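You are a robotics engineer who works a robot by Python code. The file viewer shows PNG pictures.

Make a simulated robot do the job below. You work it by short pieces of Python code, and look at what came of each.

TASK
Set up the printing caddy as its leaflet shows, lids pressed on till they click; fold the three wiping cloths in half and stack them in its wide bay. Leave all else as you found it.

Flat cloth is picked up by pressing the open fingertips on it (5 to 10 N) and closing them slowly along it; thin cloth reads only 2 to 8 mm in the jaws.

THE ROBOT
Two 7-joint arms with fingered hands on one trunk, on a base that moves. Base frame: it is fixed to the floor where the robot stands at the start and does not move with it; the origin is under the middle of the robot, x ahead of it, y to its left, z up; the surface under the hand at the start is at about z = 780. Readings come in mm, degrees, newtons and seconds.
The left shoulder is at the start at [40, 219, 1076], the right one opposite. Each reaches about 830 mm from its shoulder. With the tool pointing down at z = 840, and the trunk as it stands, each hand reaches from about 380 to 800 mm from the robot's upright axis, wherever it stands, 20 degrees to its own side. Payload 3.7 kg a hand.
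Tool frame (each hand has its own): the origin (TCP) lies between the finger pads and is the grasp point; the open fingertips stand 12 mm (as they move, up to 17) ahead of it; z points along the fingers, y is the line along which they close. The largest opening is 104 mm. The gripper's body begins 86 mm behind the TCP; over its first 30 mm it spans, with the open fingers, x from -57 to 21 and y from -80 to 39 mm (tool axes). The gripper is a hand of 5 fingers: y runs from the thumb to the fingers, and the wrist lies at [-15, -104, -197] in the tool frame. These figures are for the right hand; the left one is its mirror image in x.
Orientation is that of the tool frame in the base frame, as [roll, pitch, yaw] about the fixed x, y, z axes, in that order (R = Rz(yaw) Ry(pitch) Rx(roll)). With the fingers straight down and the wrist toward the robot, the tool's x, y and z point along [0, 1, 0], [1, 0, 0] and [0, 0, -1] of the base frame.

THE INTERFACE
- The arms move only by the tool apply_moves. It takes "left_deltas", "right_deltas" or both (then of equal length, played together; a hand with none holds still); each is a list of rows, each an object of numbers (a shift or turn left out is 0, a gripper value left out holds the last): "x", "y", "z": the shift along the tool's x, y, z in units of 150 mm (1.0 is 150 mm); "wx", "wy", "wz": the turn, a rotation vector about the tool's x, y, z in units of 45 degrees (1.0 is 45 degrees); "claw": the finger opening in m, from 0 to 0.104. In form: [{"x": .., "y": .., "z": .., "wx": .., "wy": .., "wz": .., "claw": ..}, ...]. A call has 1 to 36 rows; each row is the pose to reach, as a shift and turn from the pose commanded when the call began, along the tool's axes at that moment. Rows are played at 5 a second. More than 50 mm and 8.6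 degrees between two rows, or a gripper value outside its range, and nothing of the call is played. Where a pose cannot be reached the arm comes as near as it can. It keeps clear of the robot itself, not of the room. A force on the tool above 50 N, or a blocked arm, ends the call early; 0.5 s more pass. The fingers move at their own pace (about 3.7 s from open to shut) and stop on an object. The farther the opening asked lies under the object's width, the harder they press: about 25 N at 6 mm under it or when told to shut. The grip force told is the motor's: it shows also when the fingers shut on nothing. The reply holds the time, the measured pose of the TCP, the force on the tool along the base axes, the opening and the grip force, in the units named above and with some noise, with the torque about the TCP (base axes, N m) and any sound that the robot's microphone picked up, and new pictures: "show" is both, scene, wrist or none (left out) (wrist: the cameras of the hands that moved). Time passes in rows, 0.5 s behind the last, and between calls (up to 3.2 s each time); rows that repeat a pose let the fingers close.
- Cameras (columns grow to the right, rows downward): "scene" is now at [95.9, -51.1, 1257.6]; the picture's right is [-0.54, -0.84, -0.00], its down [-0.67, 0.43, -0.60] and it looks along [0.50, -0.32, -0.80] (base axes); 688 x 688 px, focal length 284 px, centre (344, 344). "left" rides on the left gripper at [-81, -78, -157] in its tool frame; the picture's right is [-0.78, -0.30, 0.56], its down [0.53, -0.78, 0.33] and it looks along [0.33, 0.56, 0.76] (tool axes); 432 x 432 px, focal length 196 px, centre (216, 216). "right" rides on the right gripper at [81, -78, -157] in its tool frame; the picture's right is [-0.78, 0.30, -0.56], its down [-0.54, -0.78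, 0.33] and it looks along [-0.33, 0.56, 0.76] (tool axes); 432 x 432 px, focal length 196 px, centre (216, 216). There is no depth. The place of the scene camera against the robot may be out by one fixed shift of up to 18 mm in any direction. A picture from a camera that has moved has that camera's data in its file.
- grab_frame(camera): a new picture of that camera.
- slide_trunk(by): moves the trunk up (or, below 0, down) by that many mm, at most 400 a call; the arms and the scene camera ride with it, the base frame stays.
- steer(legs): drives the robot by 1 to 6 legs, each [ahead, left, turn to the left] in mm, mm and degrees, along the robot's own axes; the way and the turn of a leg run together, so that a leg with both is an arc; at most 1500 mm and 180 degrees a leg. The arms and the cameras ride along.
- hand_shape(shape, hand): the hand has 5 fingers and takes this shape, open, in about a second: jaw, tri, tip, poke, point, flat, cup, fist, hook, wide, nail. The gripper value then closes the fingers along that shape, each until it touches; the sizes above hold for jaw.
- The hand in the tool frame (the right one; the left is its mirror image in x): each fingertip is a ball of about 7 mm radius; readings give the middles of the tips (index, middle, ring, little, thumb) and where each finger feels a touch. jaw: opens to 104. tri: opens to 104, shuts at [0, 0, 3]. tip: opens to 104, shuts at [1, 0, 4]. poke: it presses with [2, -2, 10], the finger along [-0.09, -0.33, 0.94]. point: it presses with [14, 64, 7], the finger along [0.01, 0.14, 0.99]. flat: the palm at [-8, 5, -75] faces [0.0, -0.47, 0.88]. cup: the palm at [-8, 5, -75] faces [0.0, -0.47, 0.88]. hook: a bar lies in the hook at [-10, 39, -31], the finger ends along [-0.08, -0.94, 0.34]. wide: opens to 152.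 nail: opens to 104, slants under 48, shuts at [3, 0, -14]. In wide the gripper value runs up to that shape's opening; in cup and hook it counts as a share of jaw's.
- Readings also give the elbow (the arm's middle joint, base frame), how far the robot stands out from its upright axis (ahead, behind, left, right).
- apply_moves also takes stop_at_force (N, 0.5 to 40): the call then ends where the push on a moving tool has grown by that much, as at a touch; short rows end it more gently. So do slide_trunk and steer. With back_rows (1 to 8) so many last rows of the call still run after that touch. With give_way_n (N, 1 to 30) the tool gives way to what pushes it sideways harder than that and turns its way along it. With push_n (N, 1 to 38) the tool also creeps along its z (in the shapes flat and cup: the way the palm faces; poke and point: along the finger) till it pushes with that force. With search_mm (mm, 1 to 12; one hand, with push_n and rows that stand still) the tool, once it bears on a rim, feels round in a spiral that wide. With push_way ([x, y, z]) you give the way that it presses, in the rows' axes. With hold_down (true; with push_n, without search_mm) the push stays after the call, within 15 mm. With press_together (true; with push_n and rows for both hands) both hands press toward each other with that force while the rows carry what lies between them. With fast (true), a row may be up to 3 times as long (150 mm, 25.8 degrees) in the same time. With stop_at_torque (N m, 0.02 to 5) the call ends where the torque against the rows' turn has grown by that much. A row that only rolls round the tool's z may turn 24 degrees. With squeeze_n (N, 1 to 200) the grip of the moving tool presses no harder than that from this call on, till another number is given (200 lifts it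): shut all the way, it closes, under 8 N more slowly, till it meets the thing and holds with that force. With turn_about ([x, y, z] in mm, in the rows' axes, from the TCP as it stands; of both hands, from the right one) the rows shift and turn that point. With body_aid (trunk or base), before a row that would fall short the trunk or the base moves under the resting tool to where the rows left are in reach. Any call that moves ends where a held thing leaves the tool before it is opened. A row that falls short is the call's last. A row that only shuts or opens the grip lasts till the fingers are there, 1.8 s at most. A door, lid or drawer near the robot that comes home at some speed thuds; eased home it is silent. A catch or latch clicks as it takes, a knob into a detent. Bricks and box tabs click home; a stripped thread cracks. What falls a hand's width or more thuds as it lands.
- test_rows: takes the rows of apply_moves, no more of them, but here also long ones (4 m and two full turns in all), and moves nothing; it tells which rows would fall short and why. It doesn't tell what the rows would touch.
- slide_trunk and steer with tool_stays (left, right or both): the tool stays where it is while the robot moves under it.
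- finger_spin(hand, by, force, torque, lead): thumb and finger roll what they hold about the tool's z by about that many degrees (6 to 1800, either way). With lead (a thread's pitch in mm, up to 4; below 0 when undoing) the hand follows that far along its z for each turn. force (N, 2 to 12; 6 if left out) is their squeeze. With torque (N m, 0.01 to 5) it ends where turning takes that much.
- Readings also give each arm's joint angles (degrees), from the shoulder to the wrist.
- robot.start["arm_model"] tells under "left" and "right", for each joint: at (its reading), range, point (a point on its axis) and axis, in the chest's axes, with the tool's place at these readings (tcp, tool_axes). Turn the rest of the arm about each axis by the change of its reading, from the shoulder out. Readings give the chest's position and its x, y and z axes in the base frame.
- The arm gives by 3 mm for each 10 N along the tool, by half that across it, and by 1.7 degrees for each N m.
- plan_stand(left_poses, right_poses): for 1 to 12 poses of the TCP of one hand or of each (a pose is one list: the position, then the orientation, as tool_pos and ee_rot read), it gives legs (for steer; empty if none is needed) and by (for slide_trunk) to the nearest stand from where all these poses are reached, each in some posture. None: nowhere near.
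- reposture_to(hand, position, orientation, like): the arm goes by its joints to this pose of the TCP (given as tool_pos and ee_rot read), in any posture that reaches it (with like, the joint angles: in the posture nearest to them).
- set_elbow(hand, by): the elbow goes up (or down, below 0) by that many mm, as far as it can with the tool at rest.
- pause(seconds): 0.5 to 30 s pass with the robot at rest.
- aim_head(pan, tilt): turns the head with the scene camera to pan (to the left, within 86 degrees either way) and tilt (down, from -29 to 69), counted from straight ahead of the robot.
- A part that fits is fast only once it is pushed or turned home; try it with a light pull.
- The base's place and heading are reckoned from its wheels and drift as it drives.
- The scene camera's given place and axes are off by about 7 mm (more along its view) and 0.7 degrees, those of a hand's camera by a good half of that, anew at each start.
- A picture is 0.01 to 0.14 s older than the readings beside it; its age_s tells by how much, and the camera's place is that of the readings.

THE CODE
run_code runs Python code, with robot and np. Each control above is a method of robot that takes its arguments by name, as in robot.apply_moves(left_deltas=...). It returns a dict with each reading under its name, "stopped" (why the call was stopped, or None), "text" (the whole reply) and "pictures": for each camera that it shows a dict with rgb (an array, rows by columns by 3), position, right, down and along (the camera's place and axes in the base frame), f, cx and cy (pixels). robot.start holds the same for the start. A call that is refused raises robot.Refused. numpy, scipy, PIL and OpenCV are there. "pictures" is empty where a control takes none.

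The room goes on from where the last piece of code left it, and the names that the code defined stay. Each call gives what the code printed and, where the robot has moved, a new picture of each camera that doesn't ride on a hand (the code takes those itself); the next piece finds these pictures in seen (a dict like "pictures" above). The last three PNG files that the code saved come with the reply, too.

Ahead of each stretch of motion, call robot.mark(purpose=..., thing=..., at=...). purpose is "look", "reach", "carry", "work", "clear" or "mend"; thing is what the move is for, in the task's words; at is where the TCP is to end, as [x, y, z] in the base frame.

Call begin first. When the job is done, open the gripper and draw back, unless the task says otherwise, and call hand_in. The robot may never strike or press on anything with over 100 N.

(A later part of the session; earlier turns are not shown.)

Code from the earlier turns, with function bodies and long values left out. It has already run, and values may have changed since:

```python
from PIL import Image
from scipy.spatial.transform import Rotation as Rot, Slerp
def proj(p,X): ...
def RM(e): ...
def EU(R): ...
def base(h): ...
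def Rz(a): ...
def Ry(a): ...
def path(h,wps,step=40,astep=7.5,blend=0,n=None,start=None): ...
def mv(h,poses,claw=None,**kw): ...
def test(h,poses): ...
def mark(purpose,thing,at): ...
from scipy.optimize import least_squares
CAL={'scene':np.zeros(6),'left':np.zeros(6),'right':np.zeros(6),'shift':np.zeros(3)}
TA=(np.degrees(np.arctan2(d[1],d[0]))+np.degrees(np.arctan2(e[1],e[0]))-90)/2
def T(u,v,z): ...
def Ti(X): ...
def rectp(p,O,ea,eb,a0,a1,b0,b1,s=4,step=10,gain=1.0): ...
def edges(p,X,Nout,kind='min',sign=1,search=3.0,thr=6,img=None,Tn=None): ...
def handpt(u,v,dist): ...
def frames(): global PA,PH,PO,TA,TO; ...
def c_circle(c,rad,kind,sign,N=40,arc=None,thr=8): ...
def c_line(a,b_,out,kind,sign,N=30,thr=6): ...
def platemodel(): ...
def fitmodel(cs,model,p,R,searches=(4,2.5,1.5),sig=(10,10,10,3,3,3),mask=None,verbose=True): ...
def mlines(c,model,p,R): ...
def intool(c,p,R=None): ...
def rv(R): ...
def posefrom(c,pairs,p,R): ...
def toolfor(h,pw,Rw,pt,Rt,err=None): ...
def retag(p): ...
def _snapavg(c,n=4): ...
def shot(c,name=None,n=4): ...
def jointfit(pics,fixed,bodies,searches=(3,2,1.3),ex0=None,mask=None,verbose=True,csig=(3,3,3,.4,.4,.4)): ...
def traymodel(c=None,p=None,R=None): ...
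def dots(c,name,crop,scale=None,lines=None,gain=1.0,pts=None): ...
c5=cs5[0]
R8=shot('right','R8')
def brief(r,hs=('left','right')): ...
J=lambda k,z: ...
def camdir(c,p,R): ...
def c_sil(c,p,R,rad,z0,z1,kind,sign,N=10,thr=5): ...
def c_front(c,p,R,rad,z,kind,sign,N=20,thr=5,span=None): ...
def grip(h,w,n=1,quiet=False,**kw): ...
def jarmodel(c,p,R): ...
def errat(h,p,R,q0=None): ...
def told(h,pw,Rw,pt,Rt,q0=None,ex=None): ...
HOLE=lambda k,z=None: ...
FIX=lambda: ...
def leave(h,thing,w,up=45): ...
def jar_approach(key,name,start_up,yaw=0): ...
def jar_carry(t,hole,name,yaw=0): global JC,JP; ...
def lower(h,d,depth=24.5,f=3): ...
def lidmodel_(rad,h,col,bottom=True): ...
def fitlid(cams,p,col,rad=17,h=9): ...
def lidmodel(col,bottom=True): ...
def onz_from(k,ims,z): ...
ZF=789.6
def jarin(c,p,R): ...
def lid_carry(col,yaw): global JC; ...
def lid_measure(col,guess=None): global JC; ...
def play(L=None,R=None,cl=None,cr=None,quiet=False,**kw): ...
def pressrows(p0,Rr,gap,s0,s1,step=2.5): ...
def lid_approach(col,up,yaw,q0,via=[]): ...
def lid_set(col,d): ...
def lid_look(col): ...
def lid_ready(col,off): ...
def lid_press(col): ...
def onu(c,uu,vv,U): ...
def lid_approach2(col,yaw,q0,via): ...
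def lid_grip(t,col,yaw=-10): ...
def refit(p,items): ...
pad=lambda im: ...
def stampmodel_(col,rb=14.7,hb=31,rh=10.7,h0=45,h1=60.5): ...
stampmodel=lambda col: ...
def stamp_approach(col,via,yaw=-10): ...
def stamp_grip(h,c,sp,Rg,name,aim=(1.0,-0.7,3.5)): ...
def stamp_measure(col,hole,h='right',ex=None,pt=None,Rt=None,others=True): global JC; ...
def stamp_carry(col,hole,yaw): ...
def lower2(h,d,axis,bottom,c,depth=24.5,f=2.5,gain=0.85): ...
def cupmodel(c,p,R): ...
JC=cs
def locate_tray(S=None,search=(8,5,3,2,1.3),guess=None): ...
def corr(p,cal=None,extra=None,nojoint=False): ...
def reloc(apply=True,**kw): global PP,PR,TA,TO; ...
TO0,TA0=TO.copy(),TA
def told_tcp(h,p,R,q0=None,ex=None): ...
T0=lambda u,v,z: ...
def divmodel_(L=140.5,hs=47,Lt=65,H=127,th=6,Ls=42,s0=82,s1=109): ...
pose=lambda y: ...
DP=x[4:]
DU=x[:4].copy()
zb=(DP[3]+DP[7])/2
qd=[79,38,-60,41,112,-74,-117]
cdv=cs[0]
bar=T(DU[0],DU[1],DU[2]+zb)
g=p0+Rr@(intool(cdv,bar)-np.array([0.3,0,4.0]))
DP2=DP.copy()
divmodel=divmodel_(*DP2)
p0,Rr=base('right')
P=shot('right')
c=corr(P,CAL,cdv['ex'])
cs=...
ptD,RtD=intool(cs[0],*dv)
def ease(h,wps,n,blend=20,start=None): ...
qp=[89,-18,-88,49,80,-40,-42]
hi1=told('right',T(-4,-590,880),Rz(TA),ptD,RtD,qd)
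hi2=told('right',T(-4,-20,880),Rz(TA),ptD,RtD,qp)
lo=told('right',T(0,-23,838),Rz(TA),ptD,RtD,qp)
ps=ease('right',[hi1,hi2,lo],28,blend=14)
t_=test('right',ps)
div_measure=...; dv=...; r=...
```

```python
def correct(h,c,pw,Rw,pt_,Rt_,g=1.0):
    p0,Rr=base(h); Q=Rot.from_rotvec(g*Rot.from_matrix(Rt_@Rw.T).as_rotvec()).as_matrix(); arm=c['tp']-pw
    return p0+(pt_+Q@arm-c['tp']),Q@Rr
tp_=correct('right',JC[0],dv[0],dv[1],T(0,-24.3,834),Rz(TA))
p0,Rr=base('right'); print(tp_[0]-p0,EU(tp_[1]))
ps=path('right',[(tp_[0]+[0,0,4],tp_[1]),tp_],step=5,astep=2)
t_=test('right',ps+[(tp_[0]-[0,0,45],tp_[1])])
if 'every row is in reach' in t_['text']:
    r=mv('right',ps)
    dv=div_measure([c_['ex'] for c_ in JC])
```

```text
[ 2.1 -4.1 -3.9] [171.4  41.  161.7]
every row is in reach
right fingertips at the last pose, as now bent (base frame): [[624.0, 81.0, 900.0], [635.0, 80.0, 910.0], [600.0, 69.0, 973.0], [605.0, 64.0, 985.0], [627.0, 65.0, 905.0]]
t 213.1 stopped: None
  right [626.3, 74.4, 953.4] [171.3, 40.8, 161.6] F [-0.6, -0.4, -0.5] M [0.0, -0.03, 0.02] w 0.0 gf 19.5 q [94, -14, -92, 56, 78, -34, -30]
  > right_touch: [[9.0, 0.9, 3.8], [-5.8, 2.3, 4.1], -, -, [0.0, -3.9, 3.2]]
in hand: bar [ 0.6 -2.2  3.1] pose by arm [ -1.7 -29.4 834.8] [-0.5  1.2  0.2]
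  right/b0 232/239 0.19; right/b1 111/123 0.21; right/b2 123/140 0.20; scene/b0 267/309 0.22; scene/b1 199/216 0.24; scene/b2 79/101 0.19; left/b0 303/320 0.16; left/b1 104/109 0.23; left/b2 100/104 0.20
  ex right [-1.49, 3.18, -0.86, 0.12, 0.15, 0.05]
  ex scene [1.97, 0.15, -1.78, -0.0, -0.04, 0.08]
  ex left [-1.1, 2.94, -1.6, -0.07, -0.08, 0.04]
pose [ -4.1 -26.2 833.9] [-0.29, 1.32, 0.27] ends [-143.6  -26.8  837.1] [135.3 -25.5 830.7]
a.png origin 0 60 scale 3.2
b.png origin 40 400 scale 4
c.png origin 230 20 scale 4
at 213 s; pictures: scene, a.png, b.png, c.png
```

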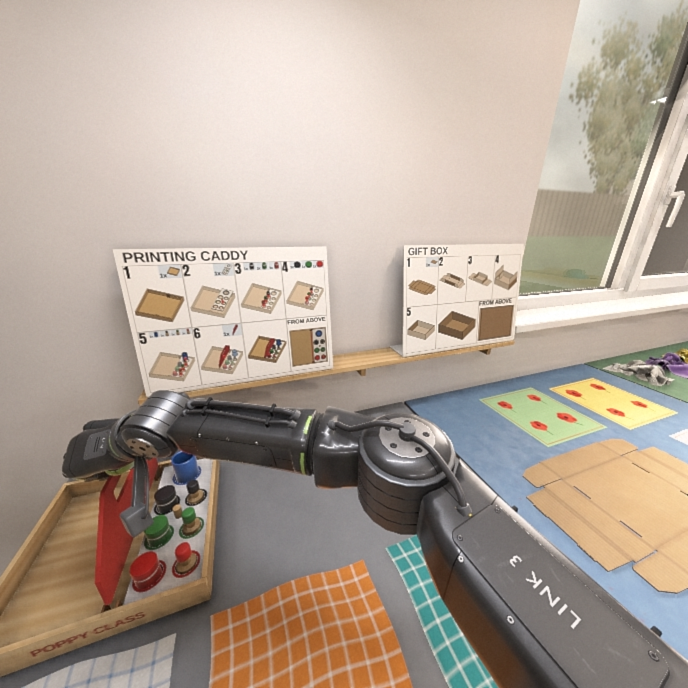

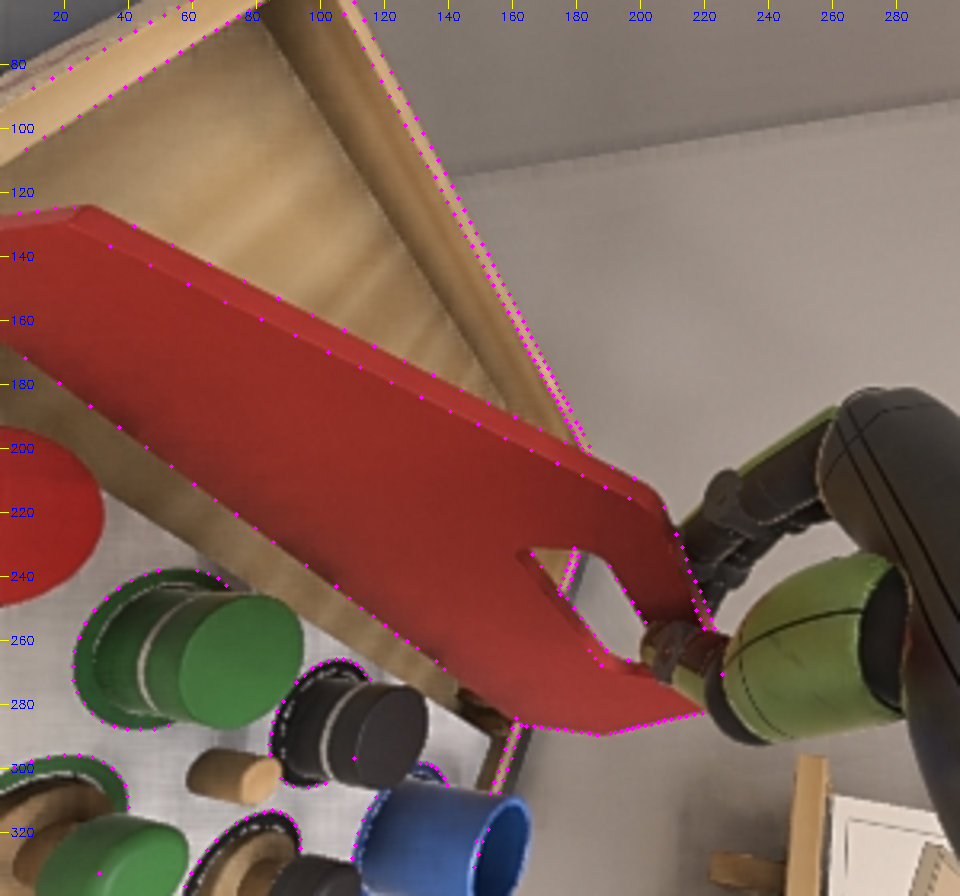

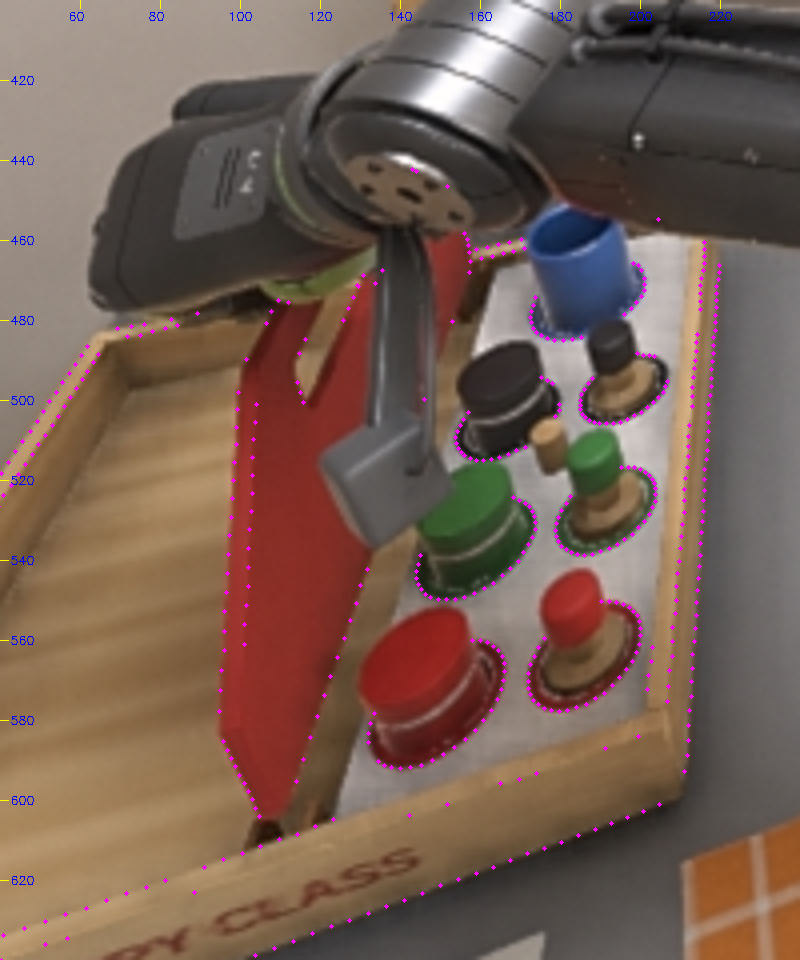

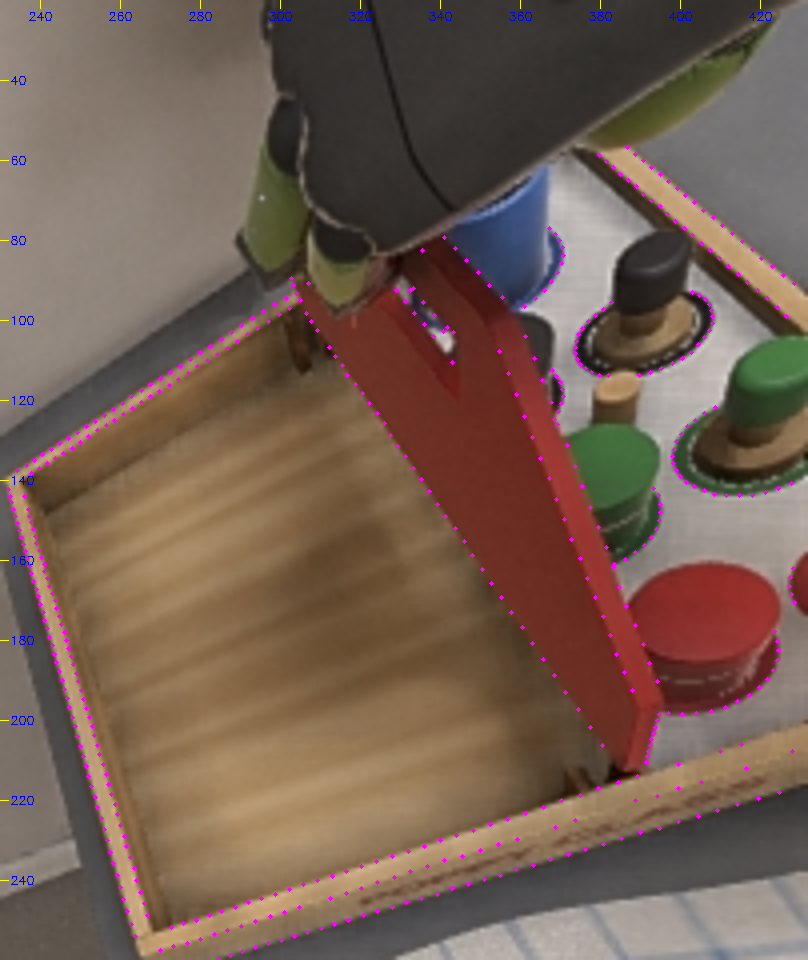

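```python
tp_=correct('right',JC[0],dv[0],dv[1],T(0.6,-24.3,833),Rz(TA))
a,Rn=tp_
mark('carry','handle divider',a-[0,0,43])
r=mv('right',[(a-[0,0,s],Rn) for s in(0,3,6,9,12,16,21,27,33,38,42,45,47)],stop_at_force=3)
print('sank',a[2]-r['right_tool_pos'][2],'expected',833-ZF)
dv=div_measure([c_['ex'] for c_ in JC])
```

```text
t 215.5 stopped: stopped in row 9 (right hand): the force on the tool changed by as much as was asked; the commanded pose now lies on the row's line, as far along as the tool got
  right [628.8, 75.1, 927.0] [170.8, 42.1, 161.3] F [-1.0, -0.4, 0.3] M [-0.04, -0.12, -0.03] w 1.6 gf 20.3 q [90, -14, -92, 57, 71, -32, -28]
  > right_touch: [[10.4, 1.6, 3.5], [-12.5, 2.3, 3.0], -, -, [-0.3, -3.5, 3.2]]
sank 25.485796350479063 expected 43.39999999999998
in hand: bar [ 0.2 -1.9  3.2] pose by arm [ 21.9 -24.3 810.3] [ 2.2 -8.4 -6.3]
  right/b0 236/238 0.19; right/b1 92/112 0.21; right/b2 110/131 0.21; scene/b0 254/282 0.20; scene/b1 180/200 0.24; scene/b2 40/53 0.28; left/b0 281/298 0.16; left/b1 132/141 0.20; left/b2 75/79 0.21
  ex right [-1.73, 3.09, -0.89, 0.12, 0.07, 0.09]
  ex scene [3.56, -0.15, 0.38, -0.02, 0.16, 0.13]
  ex left [-0.91, 3.7, -2.29, -0.23, -0.12, -0.03]
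pose [ 19.5 -21.1 809.5] [2.46, -8.34, -6.21] ends [-117.7   -6.1  789.2] [156.8 -36.  829.7]
a.png origin 0 60 scale 3.2
b.png origin 40 400 scale 4
c.png origin 230 20 scale 4
at 216 s; pictures: scene, a.png, b.png, c.png
```

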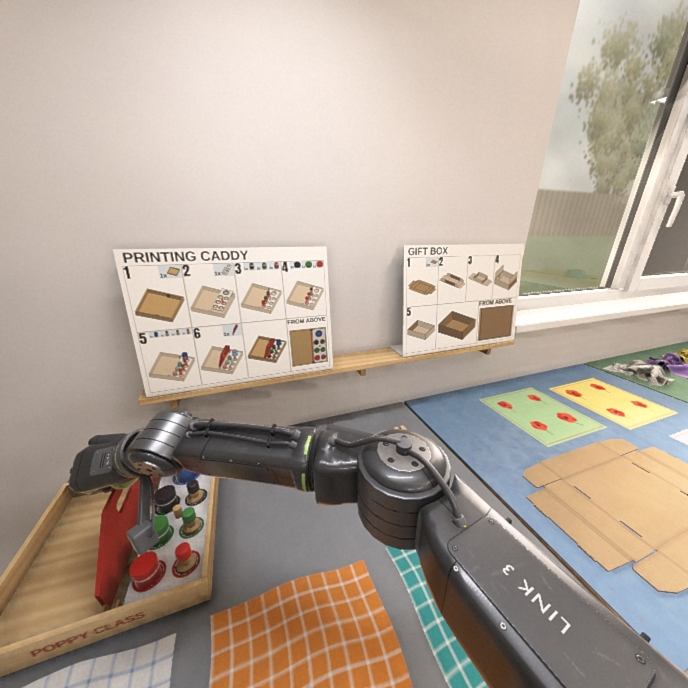

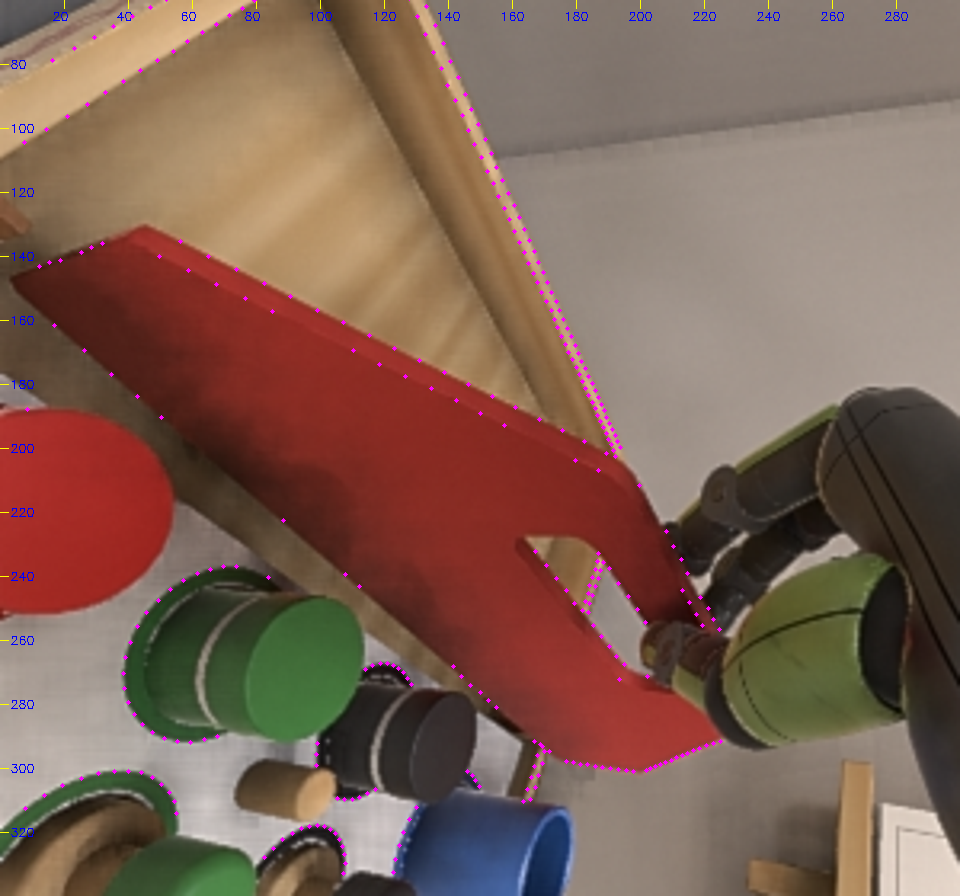

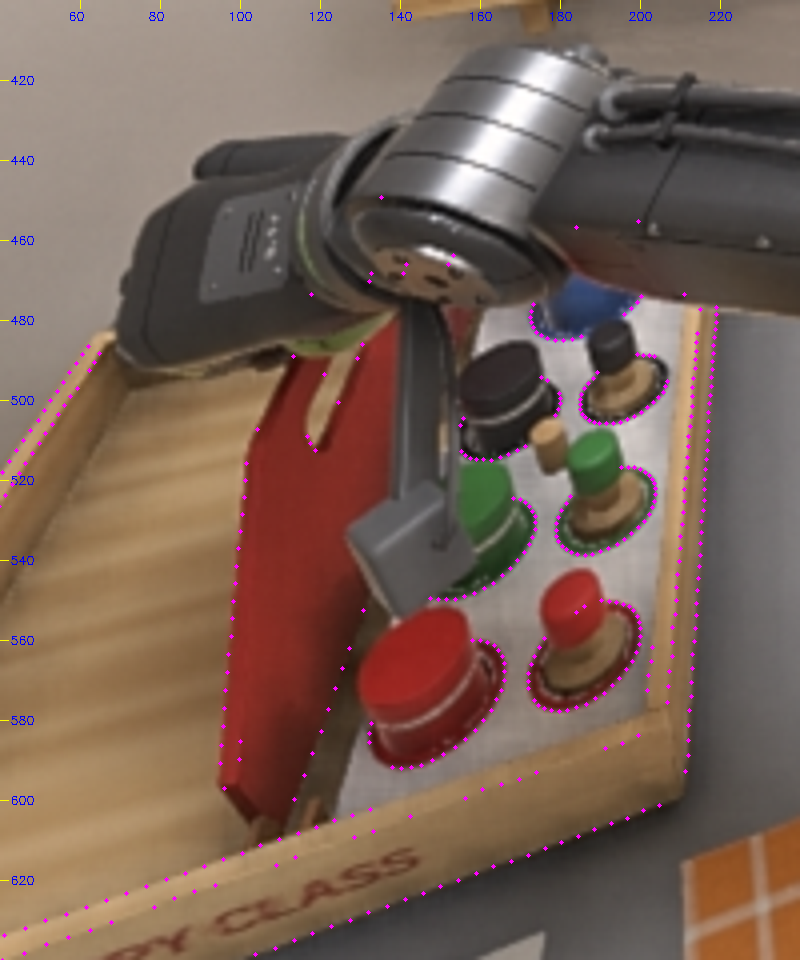

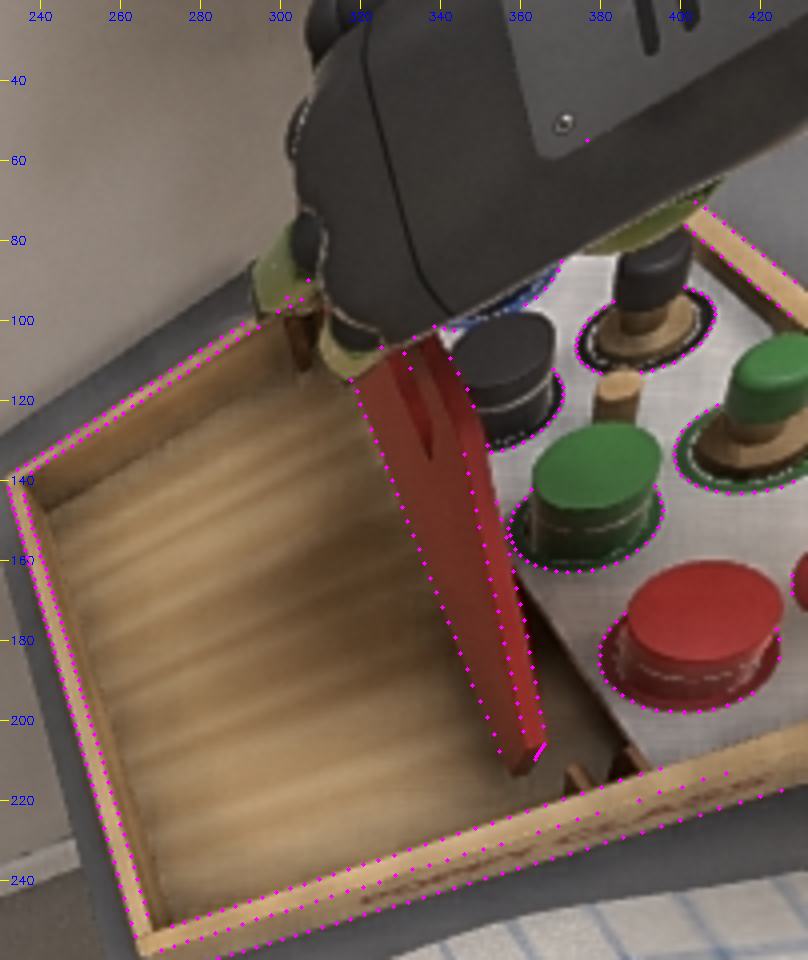

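```python
cams=JC; base_=dv
x=np.r_[np.zeros(6),DP2[:5]]
pose=lambda y:(base_[0]+y[:3],Rot.from_rotvec(y[3:6],degrees=True).as_matrix()@base_[1])
for s in(2,1.3):
    D=[]
    for j,c in enumerate(cams):
        p_,R_=pose(x)
        for i,m in enumerate(divmodel_(*x[6:],*DP2[5:])(c,p_,R_)):
            e,n,ok,_=edges(c,p_+m['X']@R_.T,m['N']@R_.T,m['kind'],m['sign'],s,m['thr'],None,m['T']@R_.T); D.append((j,i,e,n,ok))
    def f(y):
        p_,R_=pose(y); M=[divmodel_(*y[6:],*DP2[5:])(c,p_,R_) for c in cams]
        return np.concatenate([((proj(cams[k],p_+M[k][i]['X']@R_.T)-e)*n).sum(1)[ok] for k,i,e,n,ok in D])
    so=least_squares(f,x,loss='cauchy',f_scale=.3); x=so.x
print(np.round(x,1).tolist(),(np.abs(so.fun)<.5).mean(),len(so.fun))
# near guides seen from the right hand while the plate went in
c8=jointfit([R8],[(traymodel,TO0,Rz(TA0))],[],verbose=False)[0][0]
a=rectp(c8,T0(-132.3,0,0),Rz(TA0)[:,1],[0,0,1],-50,0,800,835,12,5,gain=1.3)
b=rectp(c5,T0(132.3,0,0),-Rz(TA0)[:,1],[0,0,1],0,50,800,835,12,5,gain=1.3)
Image.fromarray(np.hstack([a,b])).save('a.png')
```

```text
[0.3, -0.0, -0.3, 0.0, 0.2, 0.1, 139.7, 49.0, 64.8, 128.4, 5.9] 0.8625954198473282 262
at 216 s; pictures: a.png
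```

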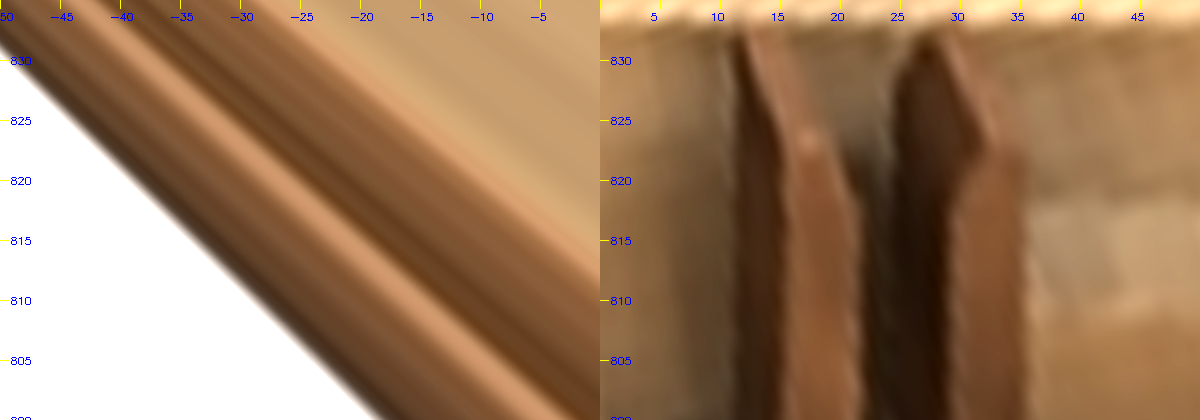

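```python
p0,Rr=base('right')
mark('mend','handle divider',p0+[0,0,30])
r=mv('right',[(p0+[0,0,s],Rr) for s in(0,6,16,28,38,43)],claw=0,squeeze_n=25)
dv=div_measure([c_['ex'] for c_ in JC])
```

```text
t 217.2 stopped: None
  right [628.1, 74.7, 970.0] [170.7, 42.0, 161.2] F [-0.7, -0.5, -0.7] M [0.01, -0.06, 0.0] w 0.0 gf 25.2 q [94, -14, -88, 56, 75, -36, -31]
  > right_touch: [[8.3, -0.3, 3.0], [-6.2, 2.7, 4.7], -, -, [-0.5, -4.0, 3.3]]
in hand: bar [ 2.2 -1.   2.3] pose by arm [ 17.7 -35.6 852.9] [-4.4 -8.2 -1.4]
  right/b0 213/222 0.21; right/b1 107/118 0.21; right/b2 128/137 0.21; scene/b0 307/342 0.22; scene/b1 198/217 0.24; scene/b2 80/101 0.27; left/b0 326/335 0.17; left/b1 111/119 0.25; left/b2 76/97 0.23
  ex right [-2.03, 3.19, -0.84, 0.08, 0.04, 0.0]
  ex scene [2.28, 0.09, -0.73, -0.02, 0.03, 0.1]
  ex left [-1.25, 3.3, -1.97, -0.15, -0.13, 0.04]
pose [  7.7 -34.2 852. ] [-4.92, -2.78, 3.28] ends [-131.4  -42.2  845.2] [146.8 -26.2 858.8]
a.png origin 0 60 scale 3.2
b.png origin 40 400 scale 4
c.png origin 230 20 scale 4
at 217 s; pictures: scene, a.png, b.png, c.png
```

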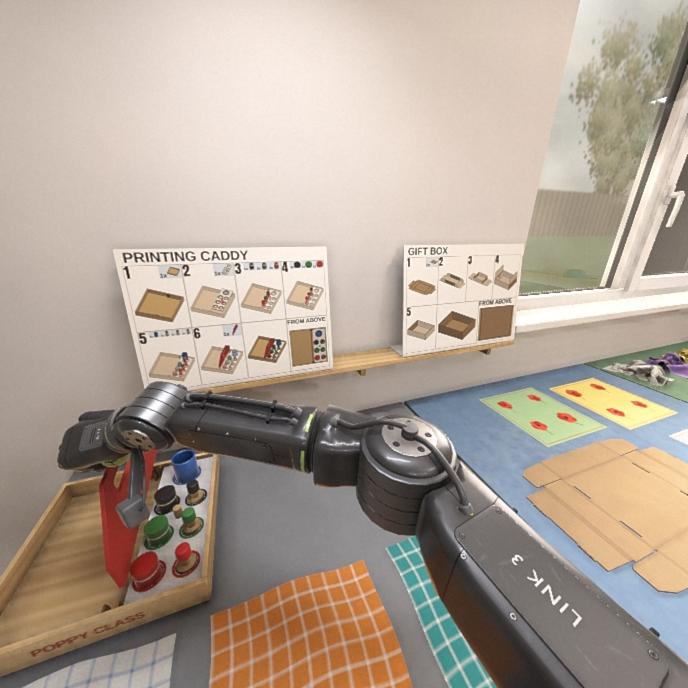

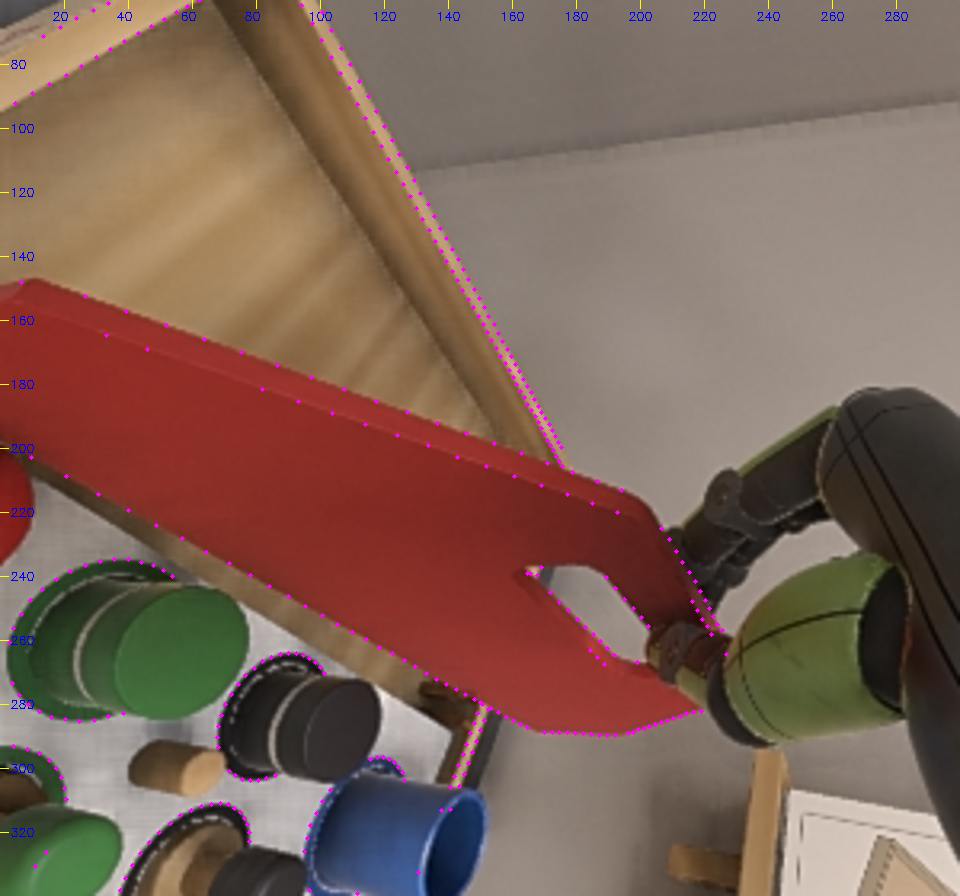

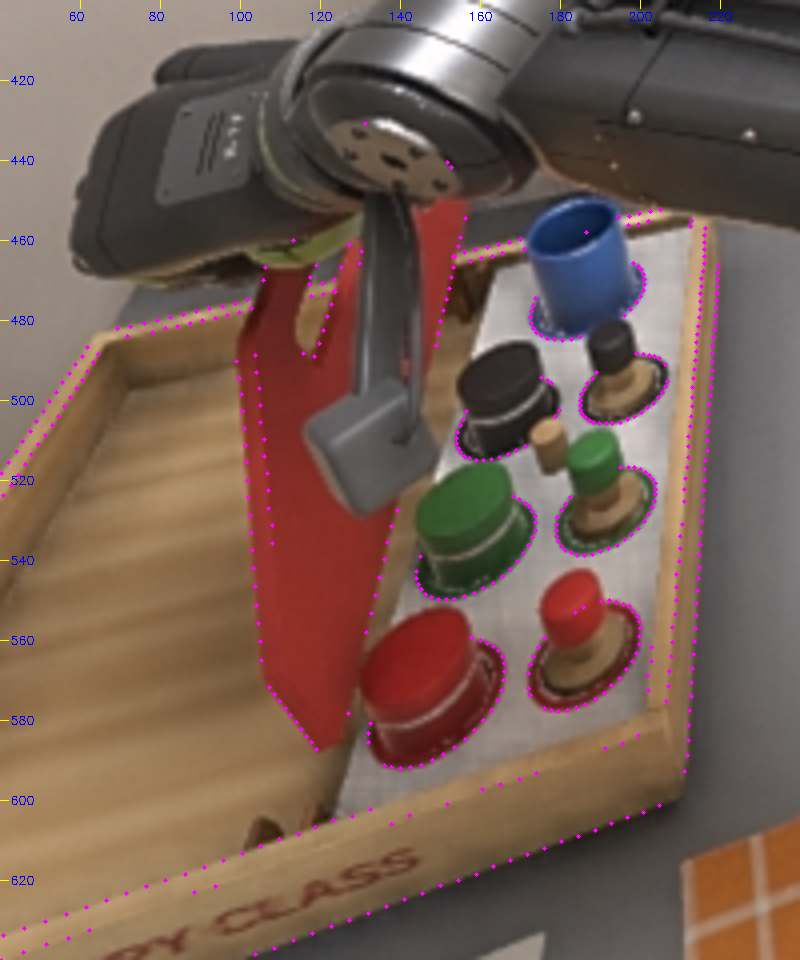

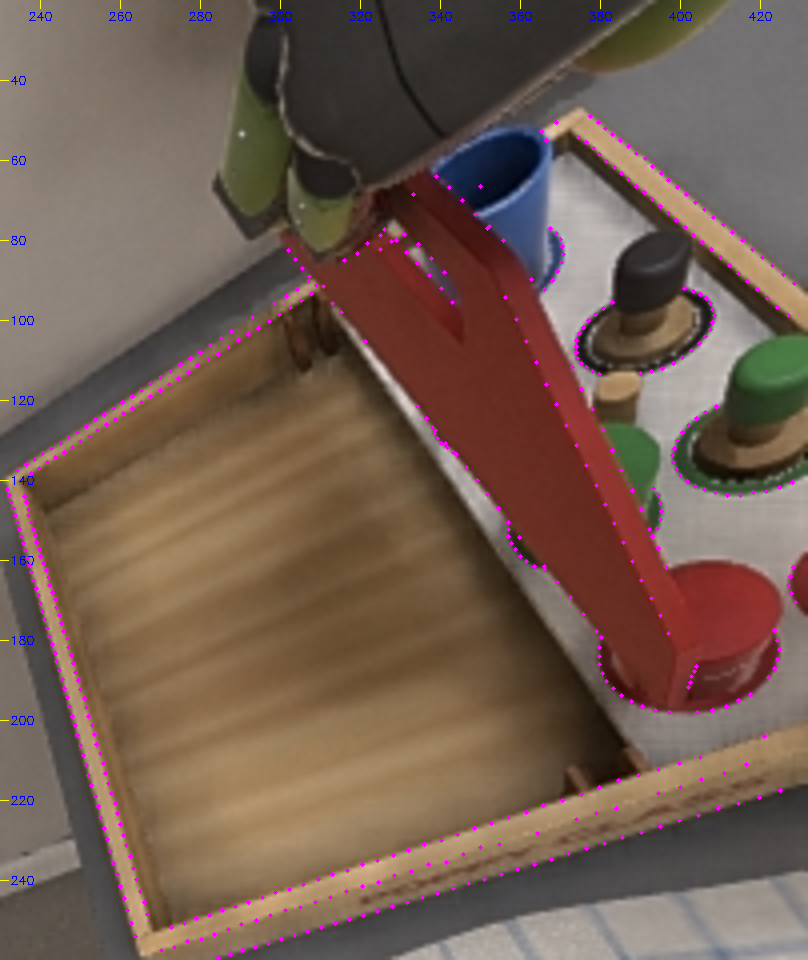

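```python
Rt2=Rz(TA)@Ry(1.5)
a=correct('right',JC[0],dv[0],dv[1],T(-1.2,-24.5,848),Rt2); b=(a[0]-[0,0,14],a[1]); print(EU(a[1]))
ps=path('right',[a,b],step=5,astep=1.5)
t_=test('right',ps+[(b[0]-[0,0,45],b[1])])
if 'every row is in reach' in t_['text']:
    mark('mend','handle divider',b[0])
    r=mv('right',ps)
    dv=div_measure([c_['ex'] for c_ in JC])
    dv=div_measure([c_['ex'] for c_ in JC])
```

```text
[165.9  36.8 155. ]
every row is in reach
right fingertips at the last pose, as now bent (base frame): [[626.0, 82.0, 901.0], [638.0, 80.0, 909.0], [605.0, 64.0, 973.0], [610.0, 58.0, 984.0], [630.0, 66.0, 906.0]]
t 219.1 stopped: None
  right [629.0, 75.4, 952.7] [165.6, 36.7, 154.6] F [-0.5, -0.3, -0.4] M [-0.02, -0.01, 0.01] w 0.0 gf 24.8 q [91, -14, -87, 56, 73, -34, -25]
  > right_touch: [[9.8, 0.6, 3.3], [-11.1, 3.3, 4.0], -, -, [0.2, -4.7, 3.0]]
in hand: bar [-0.8 -2.4  2.9] pose by arm [  5.1 -19.2 835.7] [ 3.7 -0.2 -3.4]
  right/b0 224/234 0.17; right/b1 108/129 0.20; right/b2 126/137 0.19; scene/b0 285/327 0.22; scene/b1 204/216 0.24; scene/b2 76/101 0.20; left/b0 306/320 0.16; left/b1 127/133 0.23; left/b2 101/105 0.19
  ex right [-1.66, 2.86, -0.85, 0.11, 0.11, 0.08]
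  ex scene [1.5, 1.09, -0.92, -0.05, -0.02, 0.01]
  ex left [-1.16, 3.12, -1.81, -0.11, -0.11, 0.02]
pose [  2.9 -16.4 834.7] [3.77, 0.0, -3.3] ends [-136.4   -8.4  834.7] [142.1 -24.4 834.6]
a.png origin 0 60 scale 3.2
b.png origin 40 400 scale 4
c.png origin 230 20 scale 4
in hand: bar [-0.8 -2.4  2.8] pose by arm [  5.1 -19.2 835.7] [ 3.7 -0.2 -3.4]
  right/b0 224/234 0.16; right/b1 107/129 0.20; right/b2 129/137 0.18; scene/b0 288/324 0.22; scene/b1 203/216 0.23; scene/b2 72/97 0.21; left/b0 304/321 0.16; left/b1 127/133 0.23; left/b2 101/106 0.19
  ex right [-1.65, 2.85, -0.85, 0.11, 0.11, 0.09]
  ex scene [1.62, 1.0, -0.75, -0.05, -0.01, 0.01]
  ex left [-1.17, 3.1, -1.81, -0.1, -0.12, 0.02]
pose [  2.9 -16.4 834.7] [3.78, 0.0, -3.3] ends [-136.4   -8.3  834.7] [142.1 -24.4 834.7]
a.png origin 0 60 scale 3.2
b.png origin 40 400 scale 4
c.png origin 230 20 scale 4
at 219 s; pictures: scene, a.png, b.png, c.png
```

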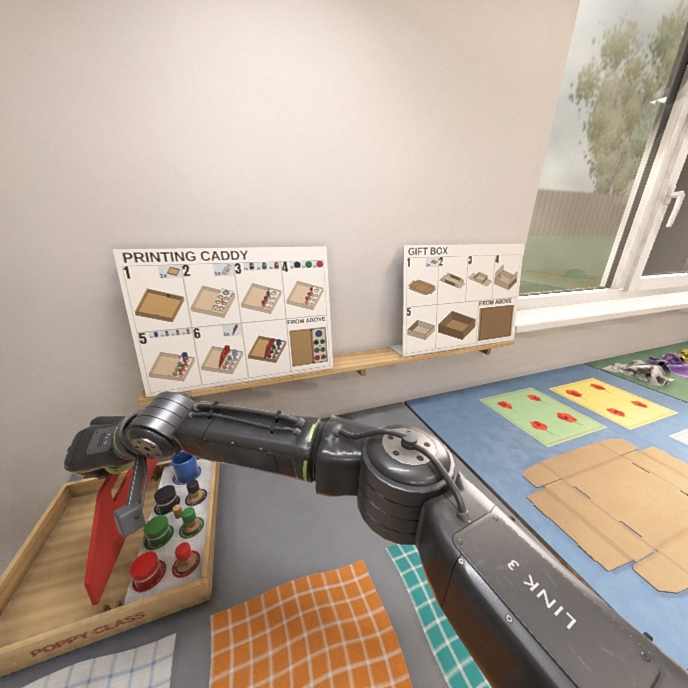

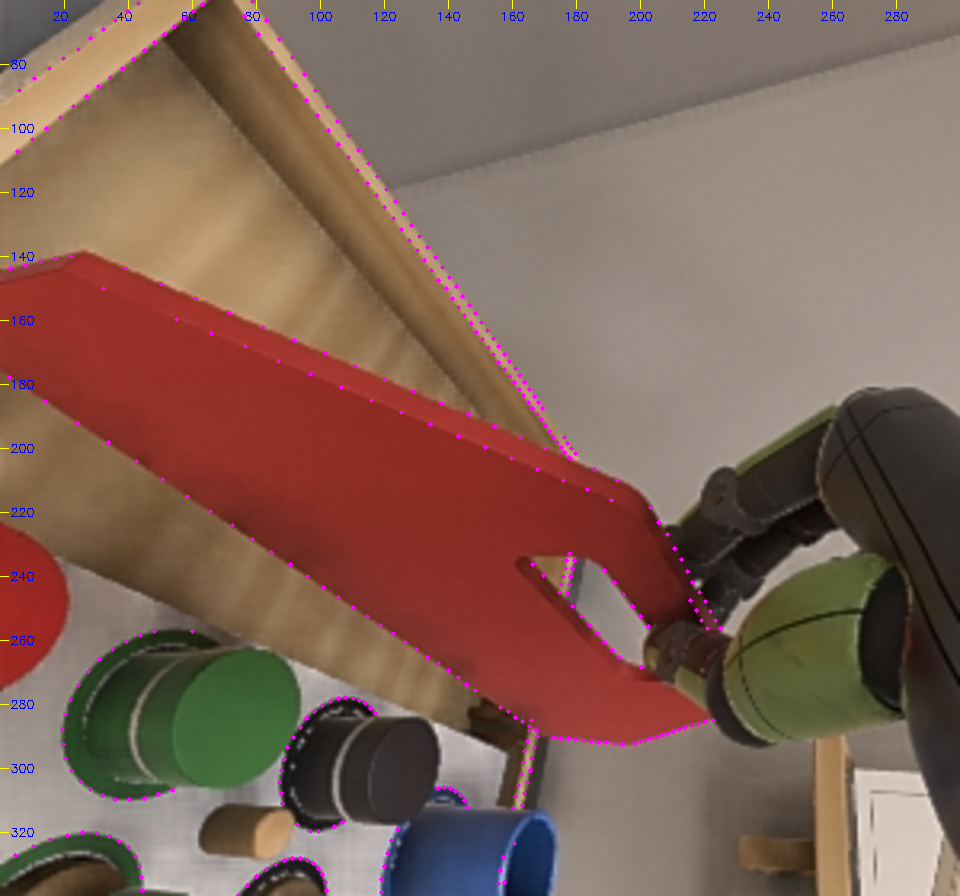

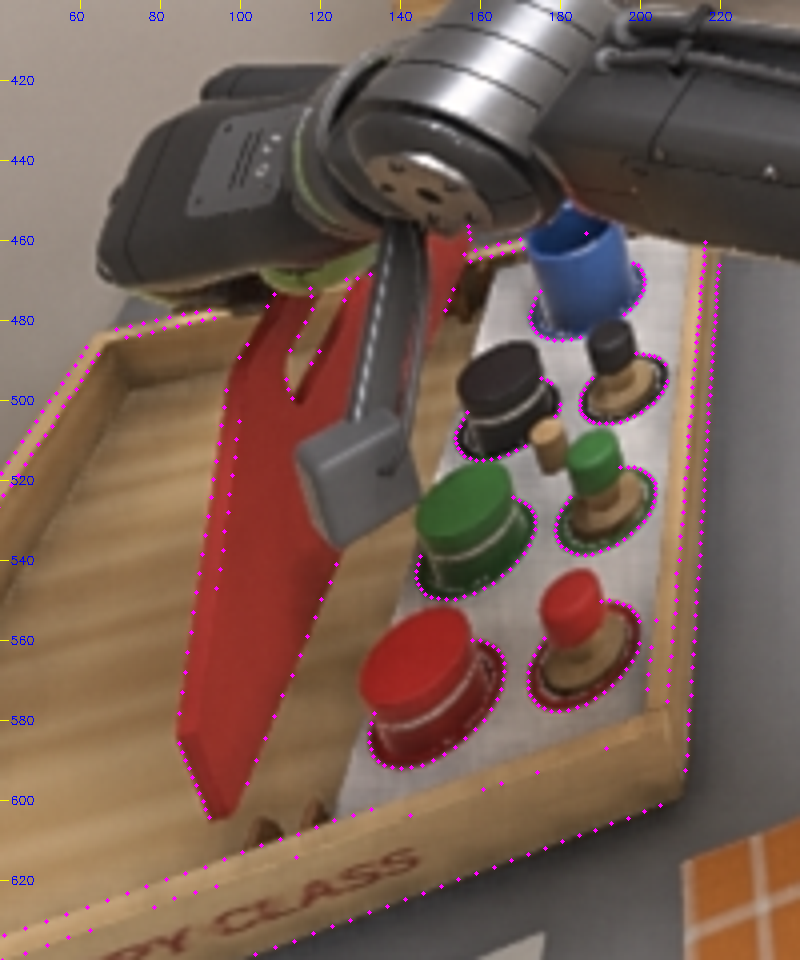

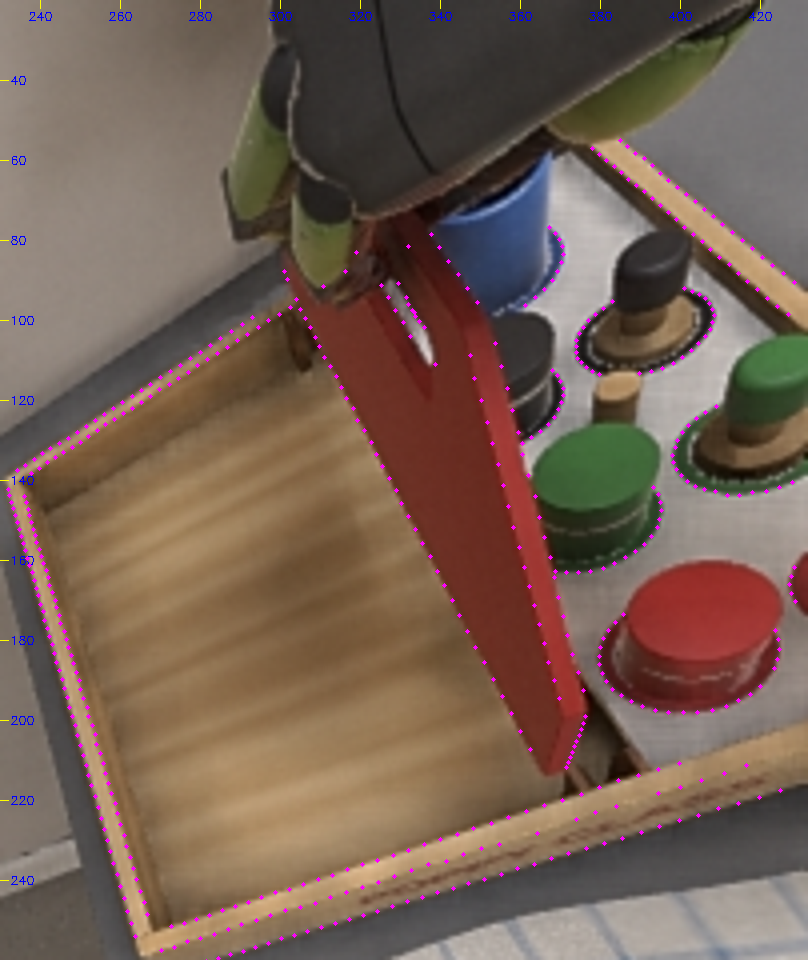

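```python
def corr_end(dv,far,pitch,g=1.0):
    """turn toward square (gain g on roll/yaw) about the far bottom corner, which goes to 'far'"""
    e=EU(Rz(-TA)@dv[1]); Rt_=Rz(TA)@RM([e[0]*(1-g),pitch,e[2]*(1-g)])
    return correct('right',JC[0],dv[0]+dv[1]@[139.7,0,0],dv[1],T(*far),Rt_)
a=corr_end(dv,(138.8,-24.5,829.5),1.2,0.8); print(EU(a[1]),a[0]-base('right')[0])
r=mv('right',path('right',[a],n=7))
dv=div_measure([c_['ex'] for c_ in JC])
```

```text
[169.9  36.2 160. ] [-0.9 -0.2 -2.1]
t 220.7 stopped: None
  right [628.2, 75.4, 950.9] [169.5, 36.0, 159.5] F [-0.5, -0.3, -0.6] M [0.0, -0.02, 0.02] w 0.3 gf 24.7 q [91, -15, -85, 52, 79, -37, -34]
  > right_touch: [[8.2, 1.5, 3.7], [-10.0, 1.0, 3.4], -, -, [-0.2, -4.0, 3.4]]
in hand: bar [-0.9 -1.9  3.2] pose by arm [  6.5 -13.6 834.5] [ 6.3 -0.4 -8.4]
  right/b0 219/236 0.19; right/b1 118/129 0.21; right/b2 137/148 0.19; scene/b0 286/336 0.22; scene/b1 199/215 0.24; scene/b2 91/104 0.18; left/b0 308/325 0.15; left/b1 139/145 0.22; left/b2 86/100 0.19
  ex right [-1.5, 2.95, -0.85, 0.12, 0.11, 0.08]
  ex scene [1.69, 0.44, -1.57, -0.01, -0.05, 0.05]
  ex left [-1.03, 3.43, -2.02, -0.17, -0.12, 0.0]
pose [  4.3 -10.6 833.6] [6.44, -0.21, -8.33] ends [-133.8    9.6  833.1] [142.3 -30.8 834.1]
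a.png origin 0 60 scale 3.2
b.png origin 40 400 scale 4
c.png origin 230 20 scale 4
at 221 s; pictures: scene, a.png, b.png, c.png
```

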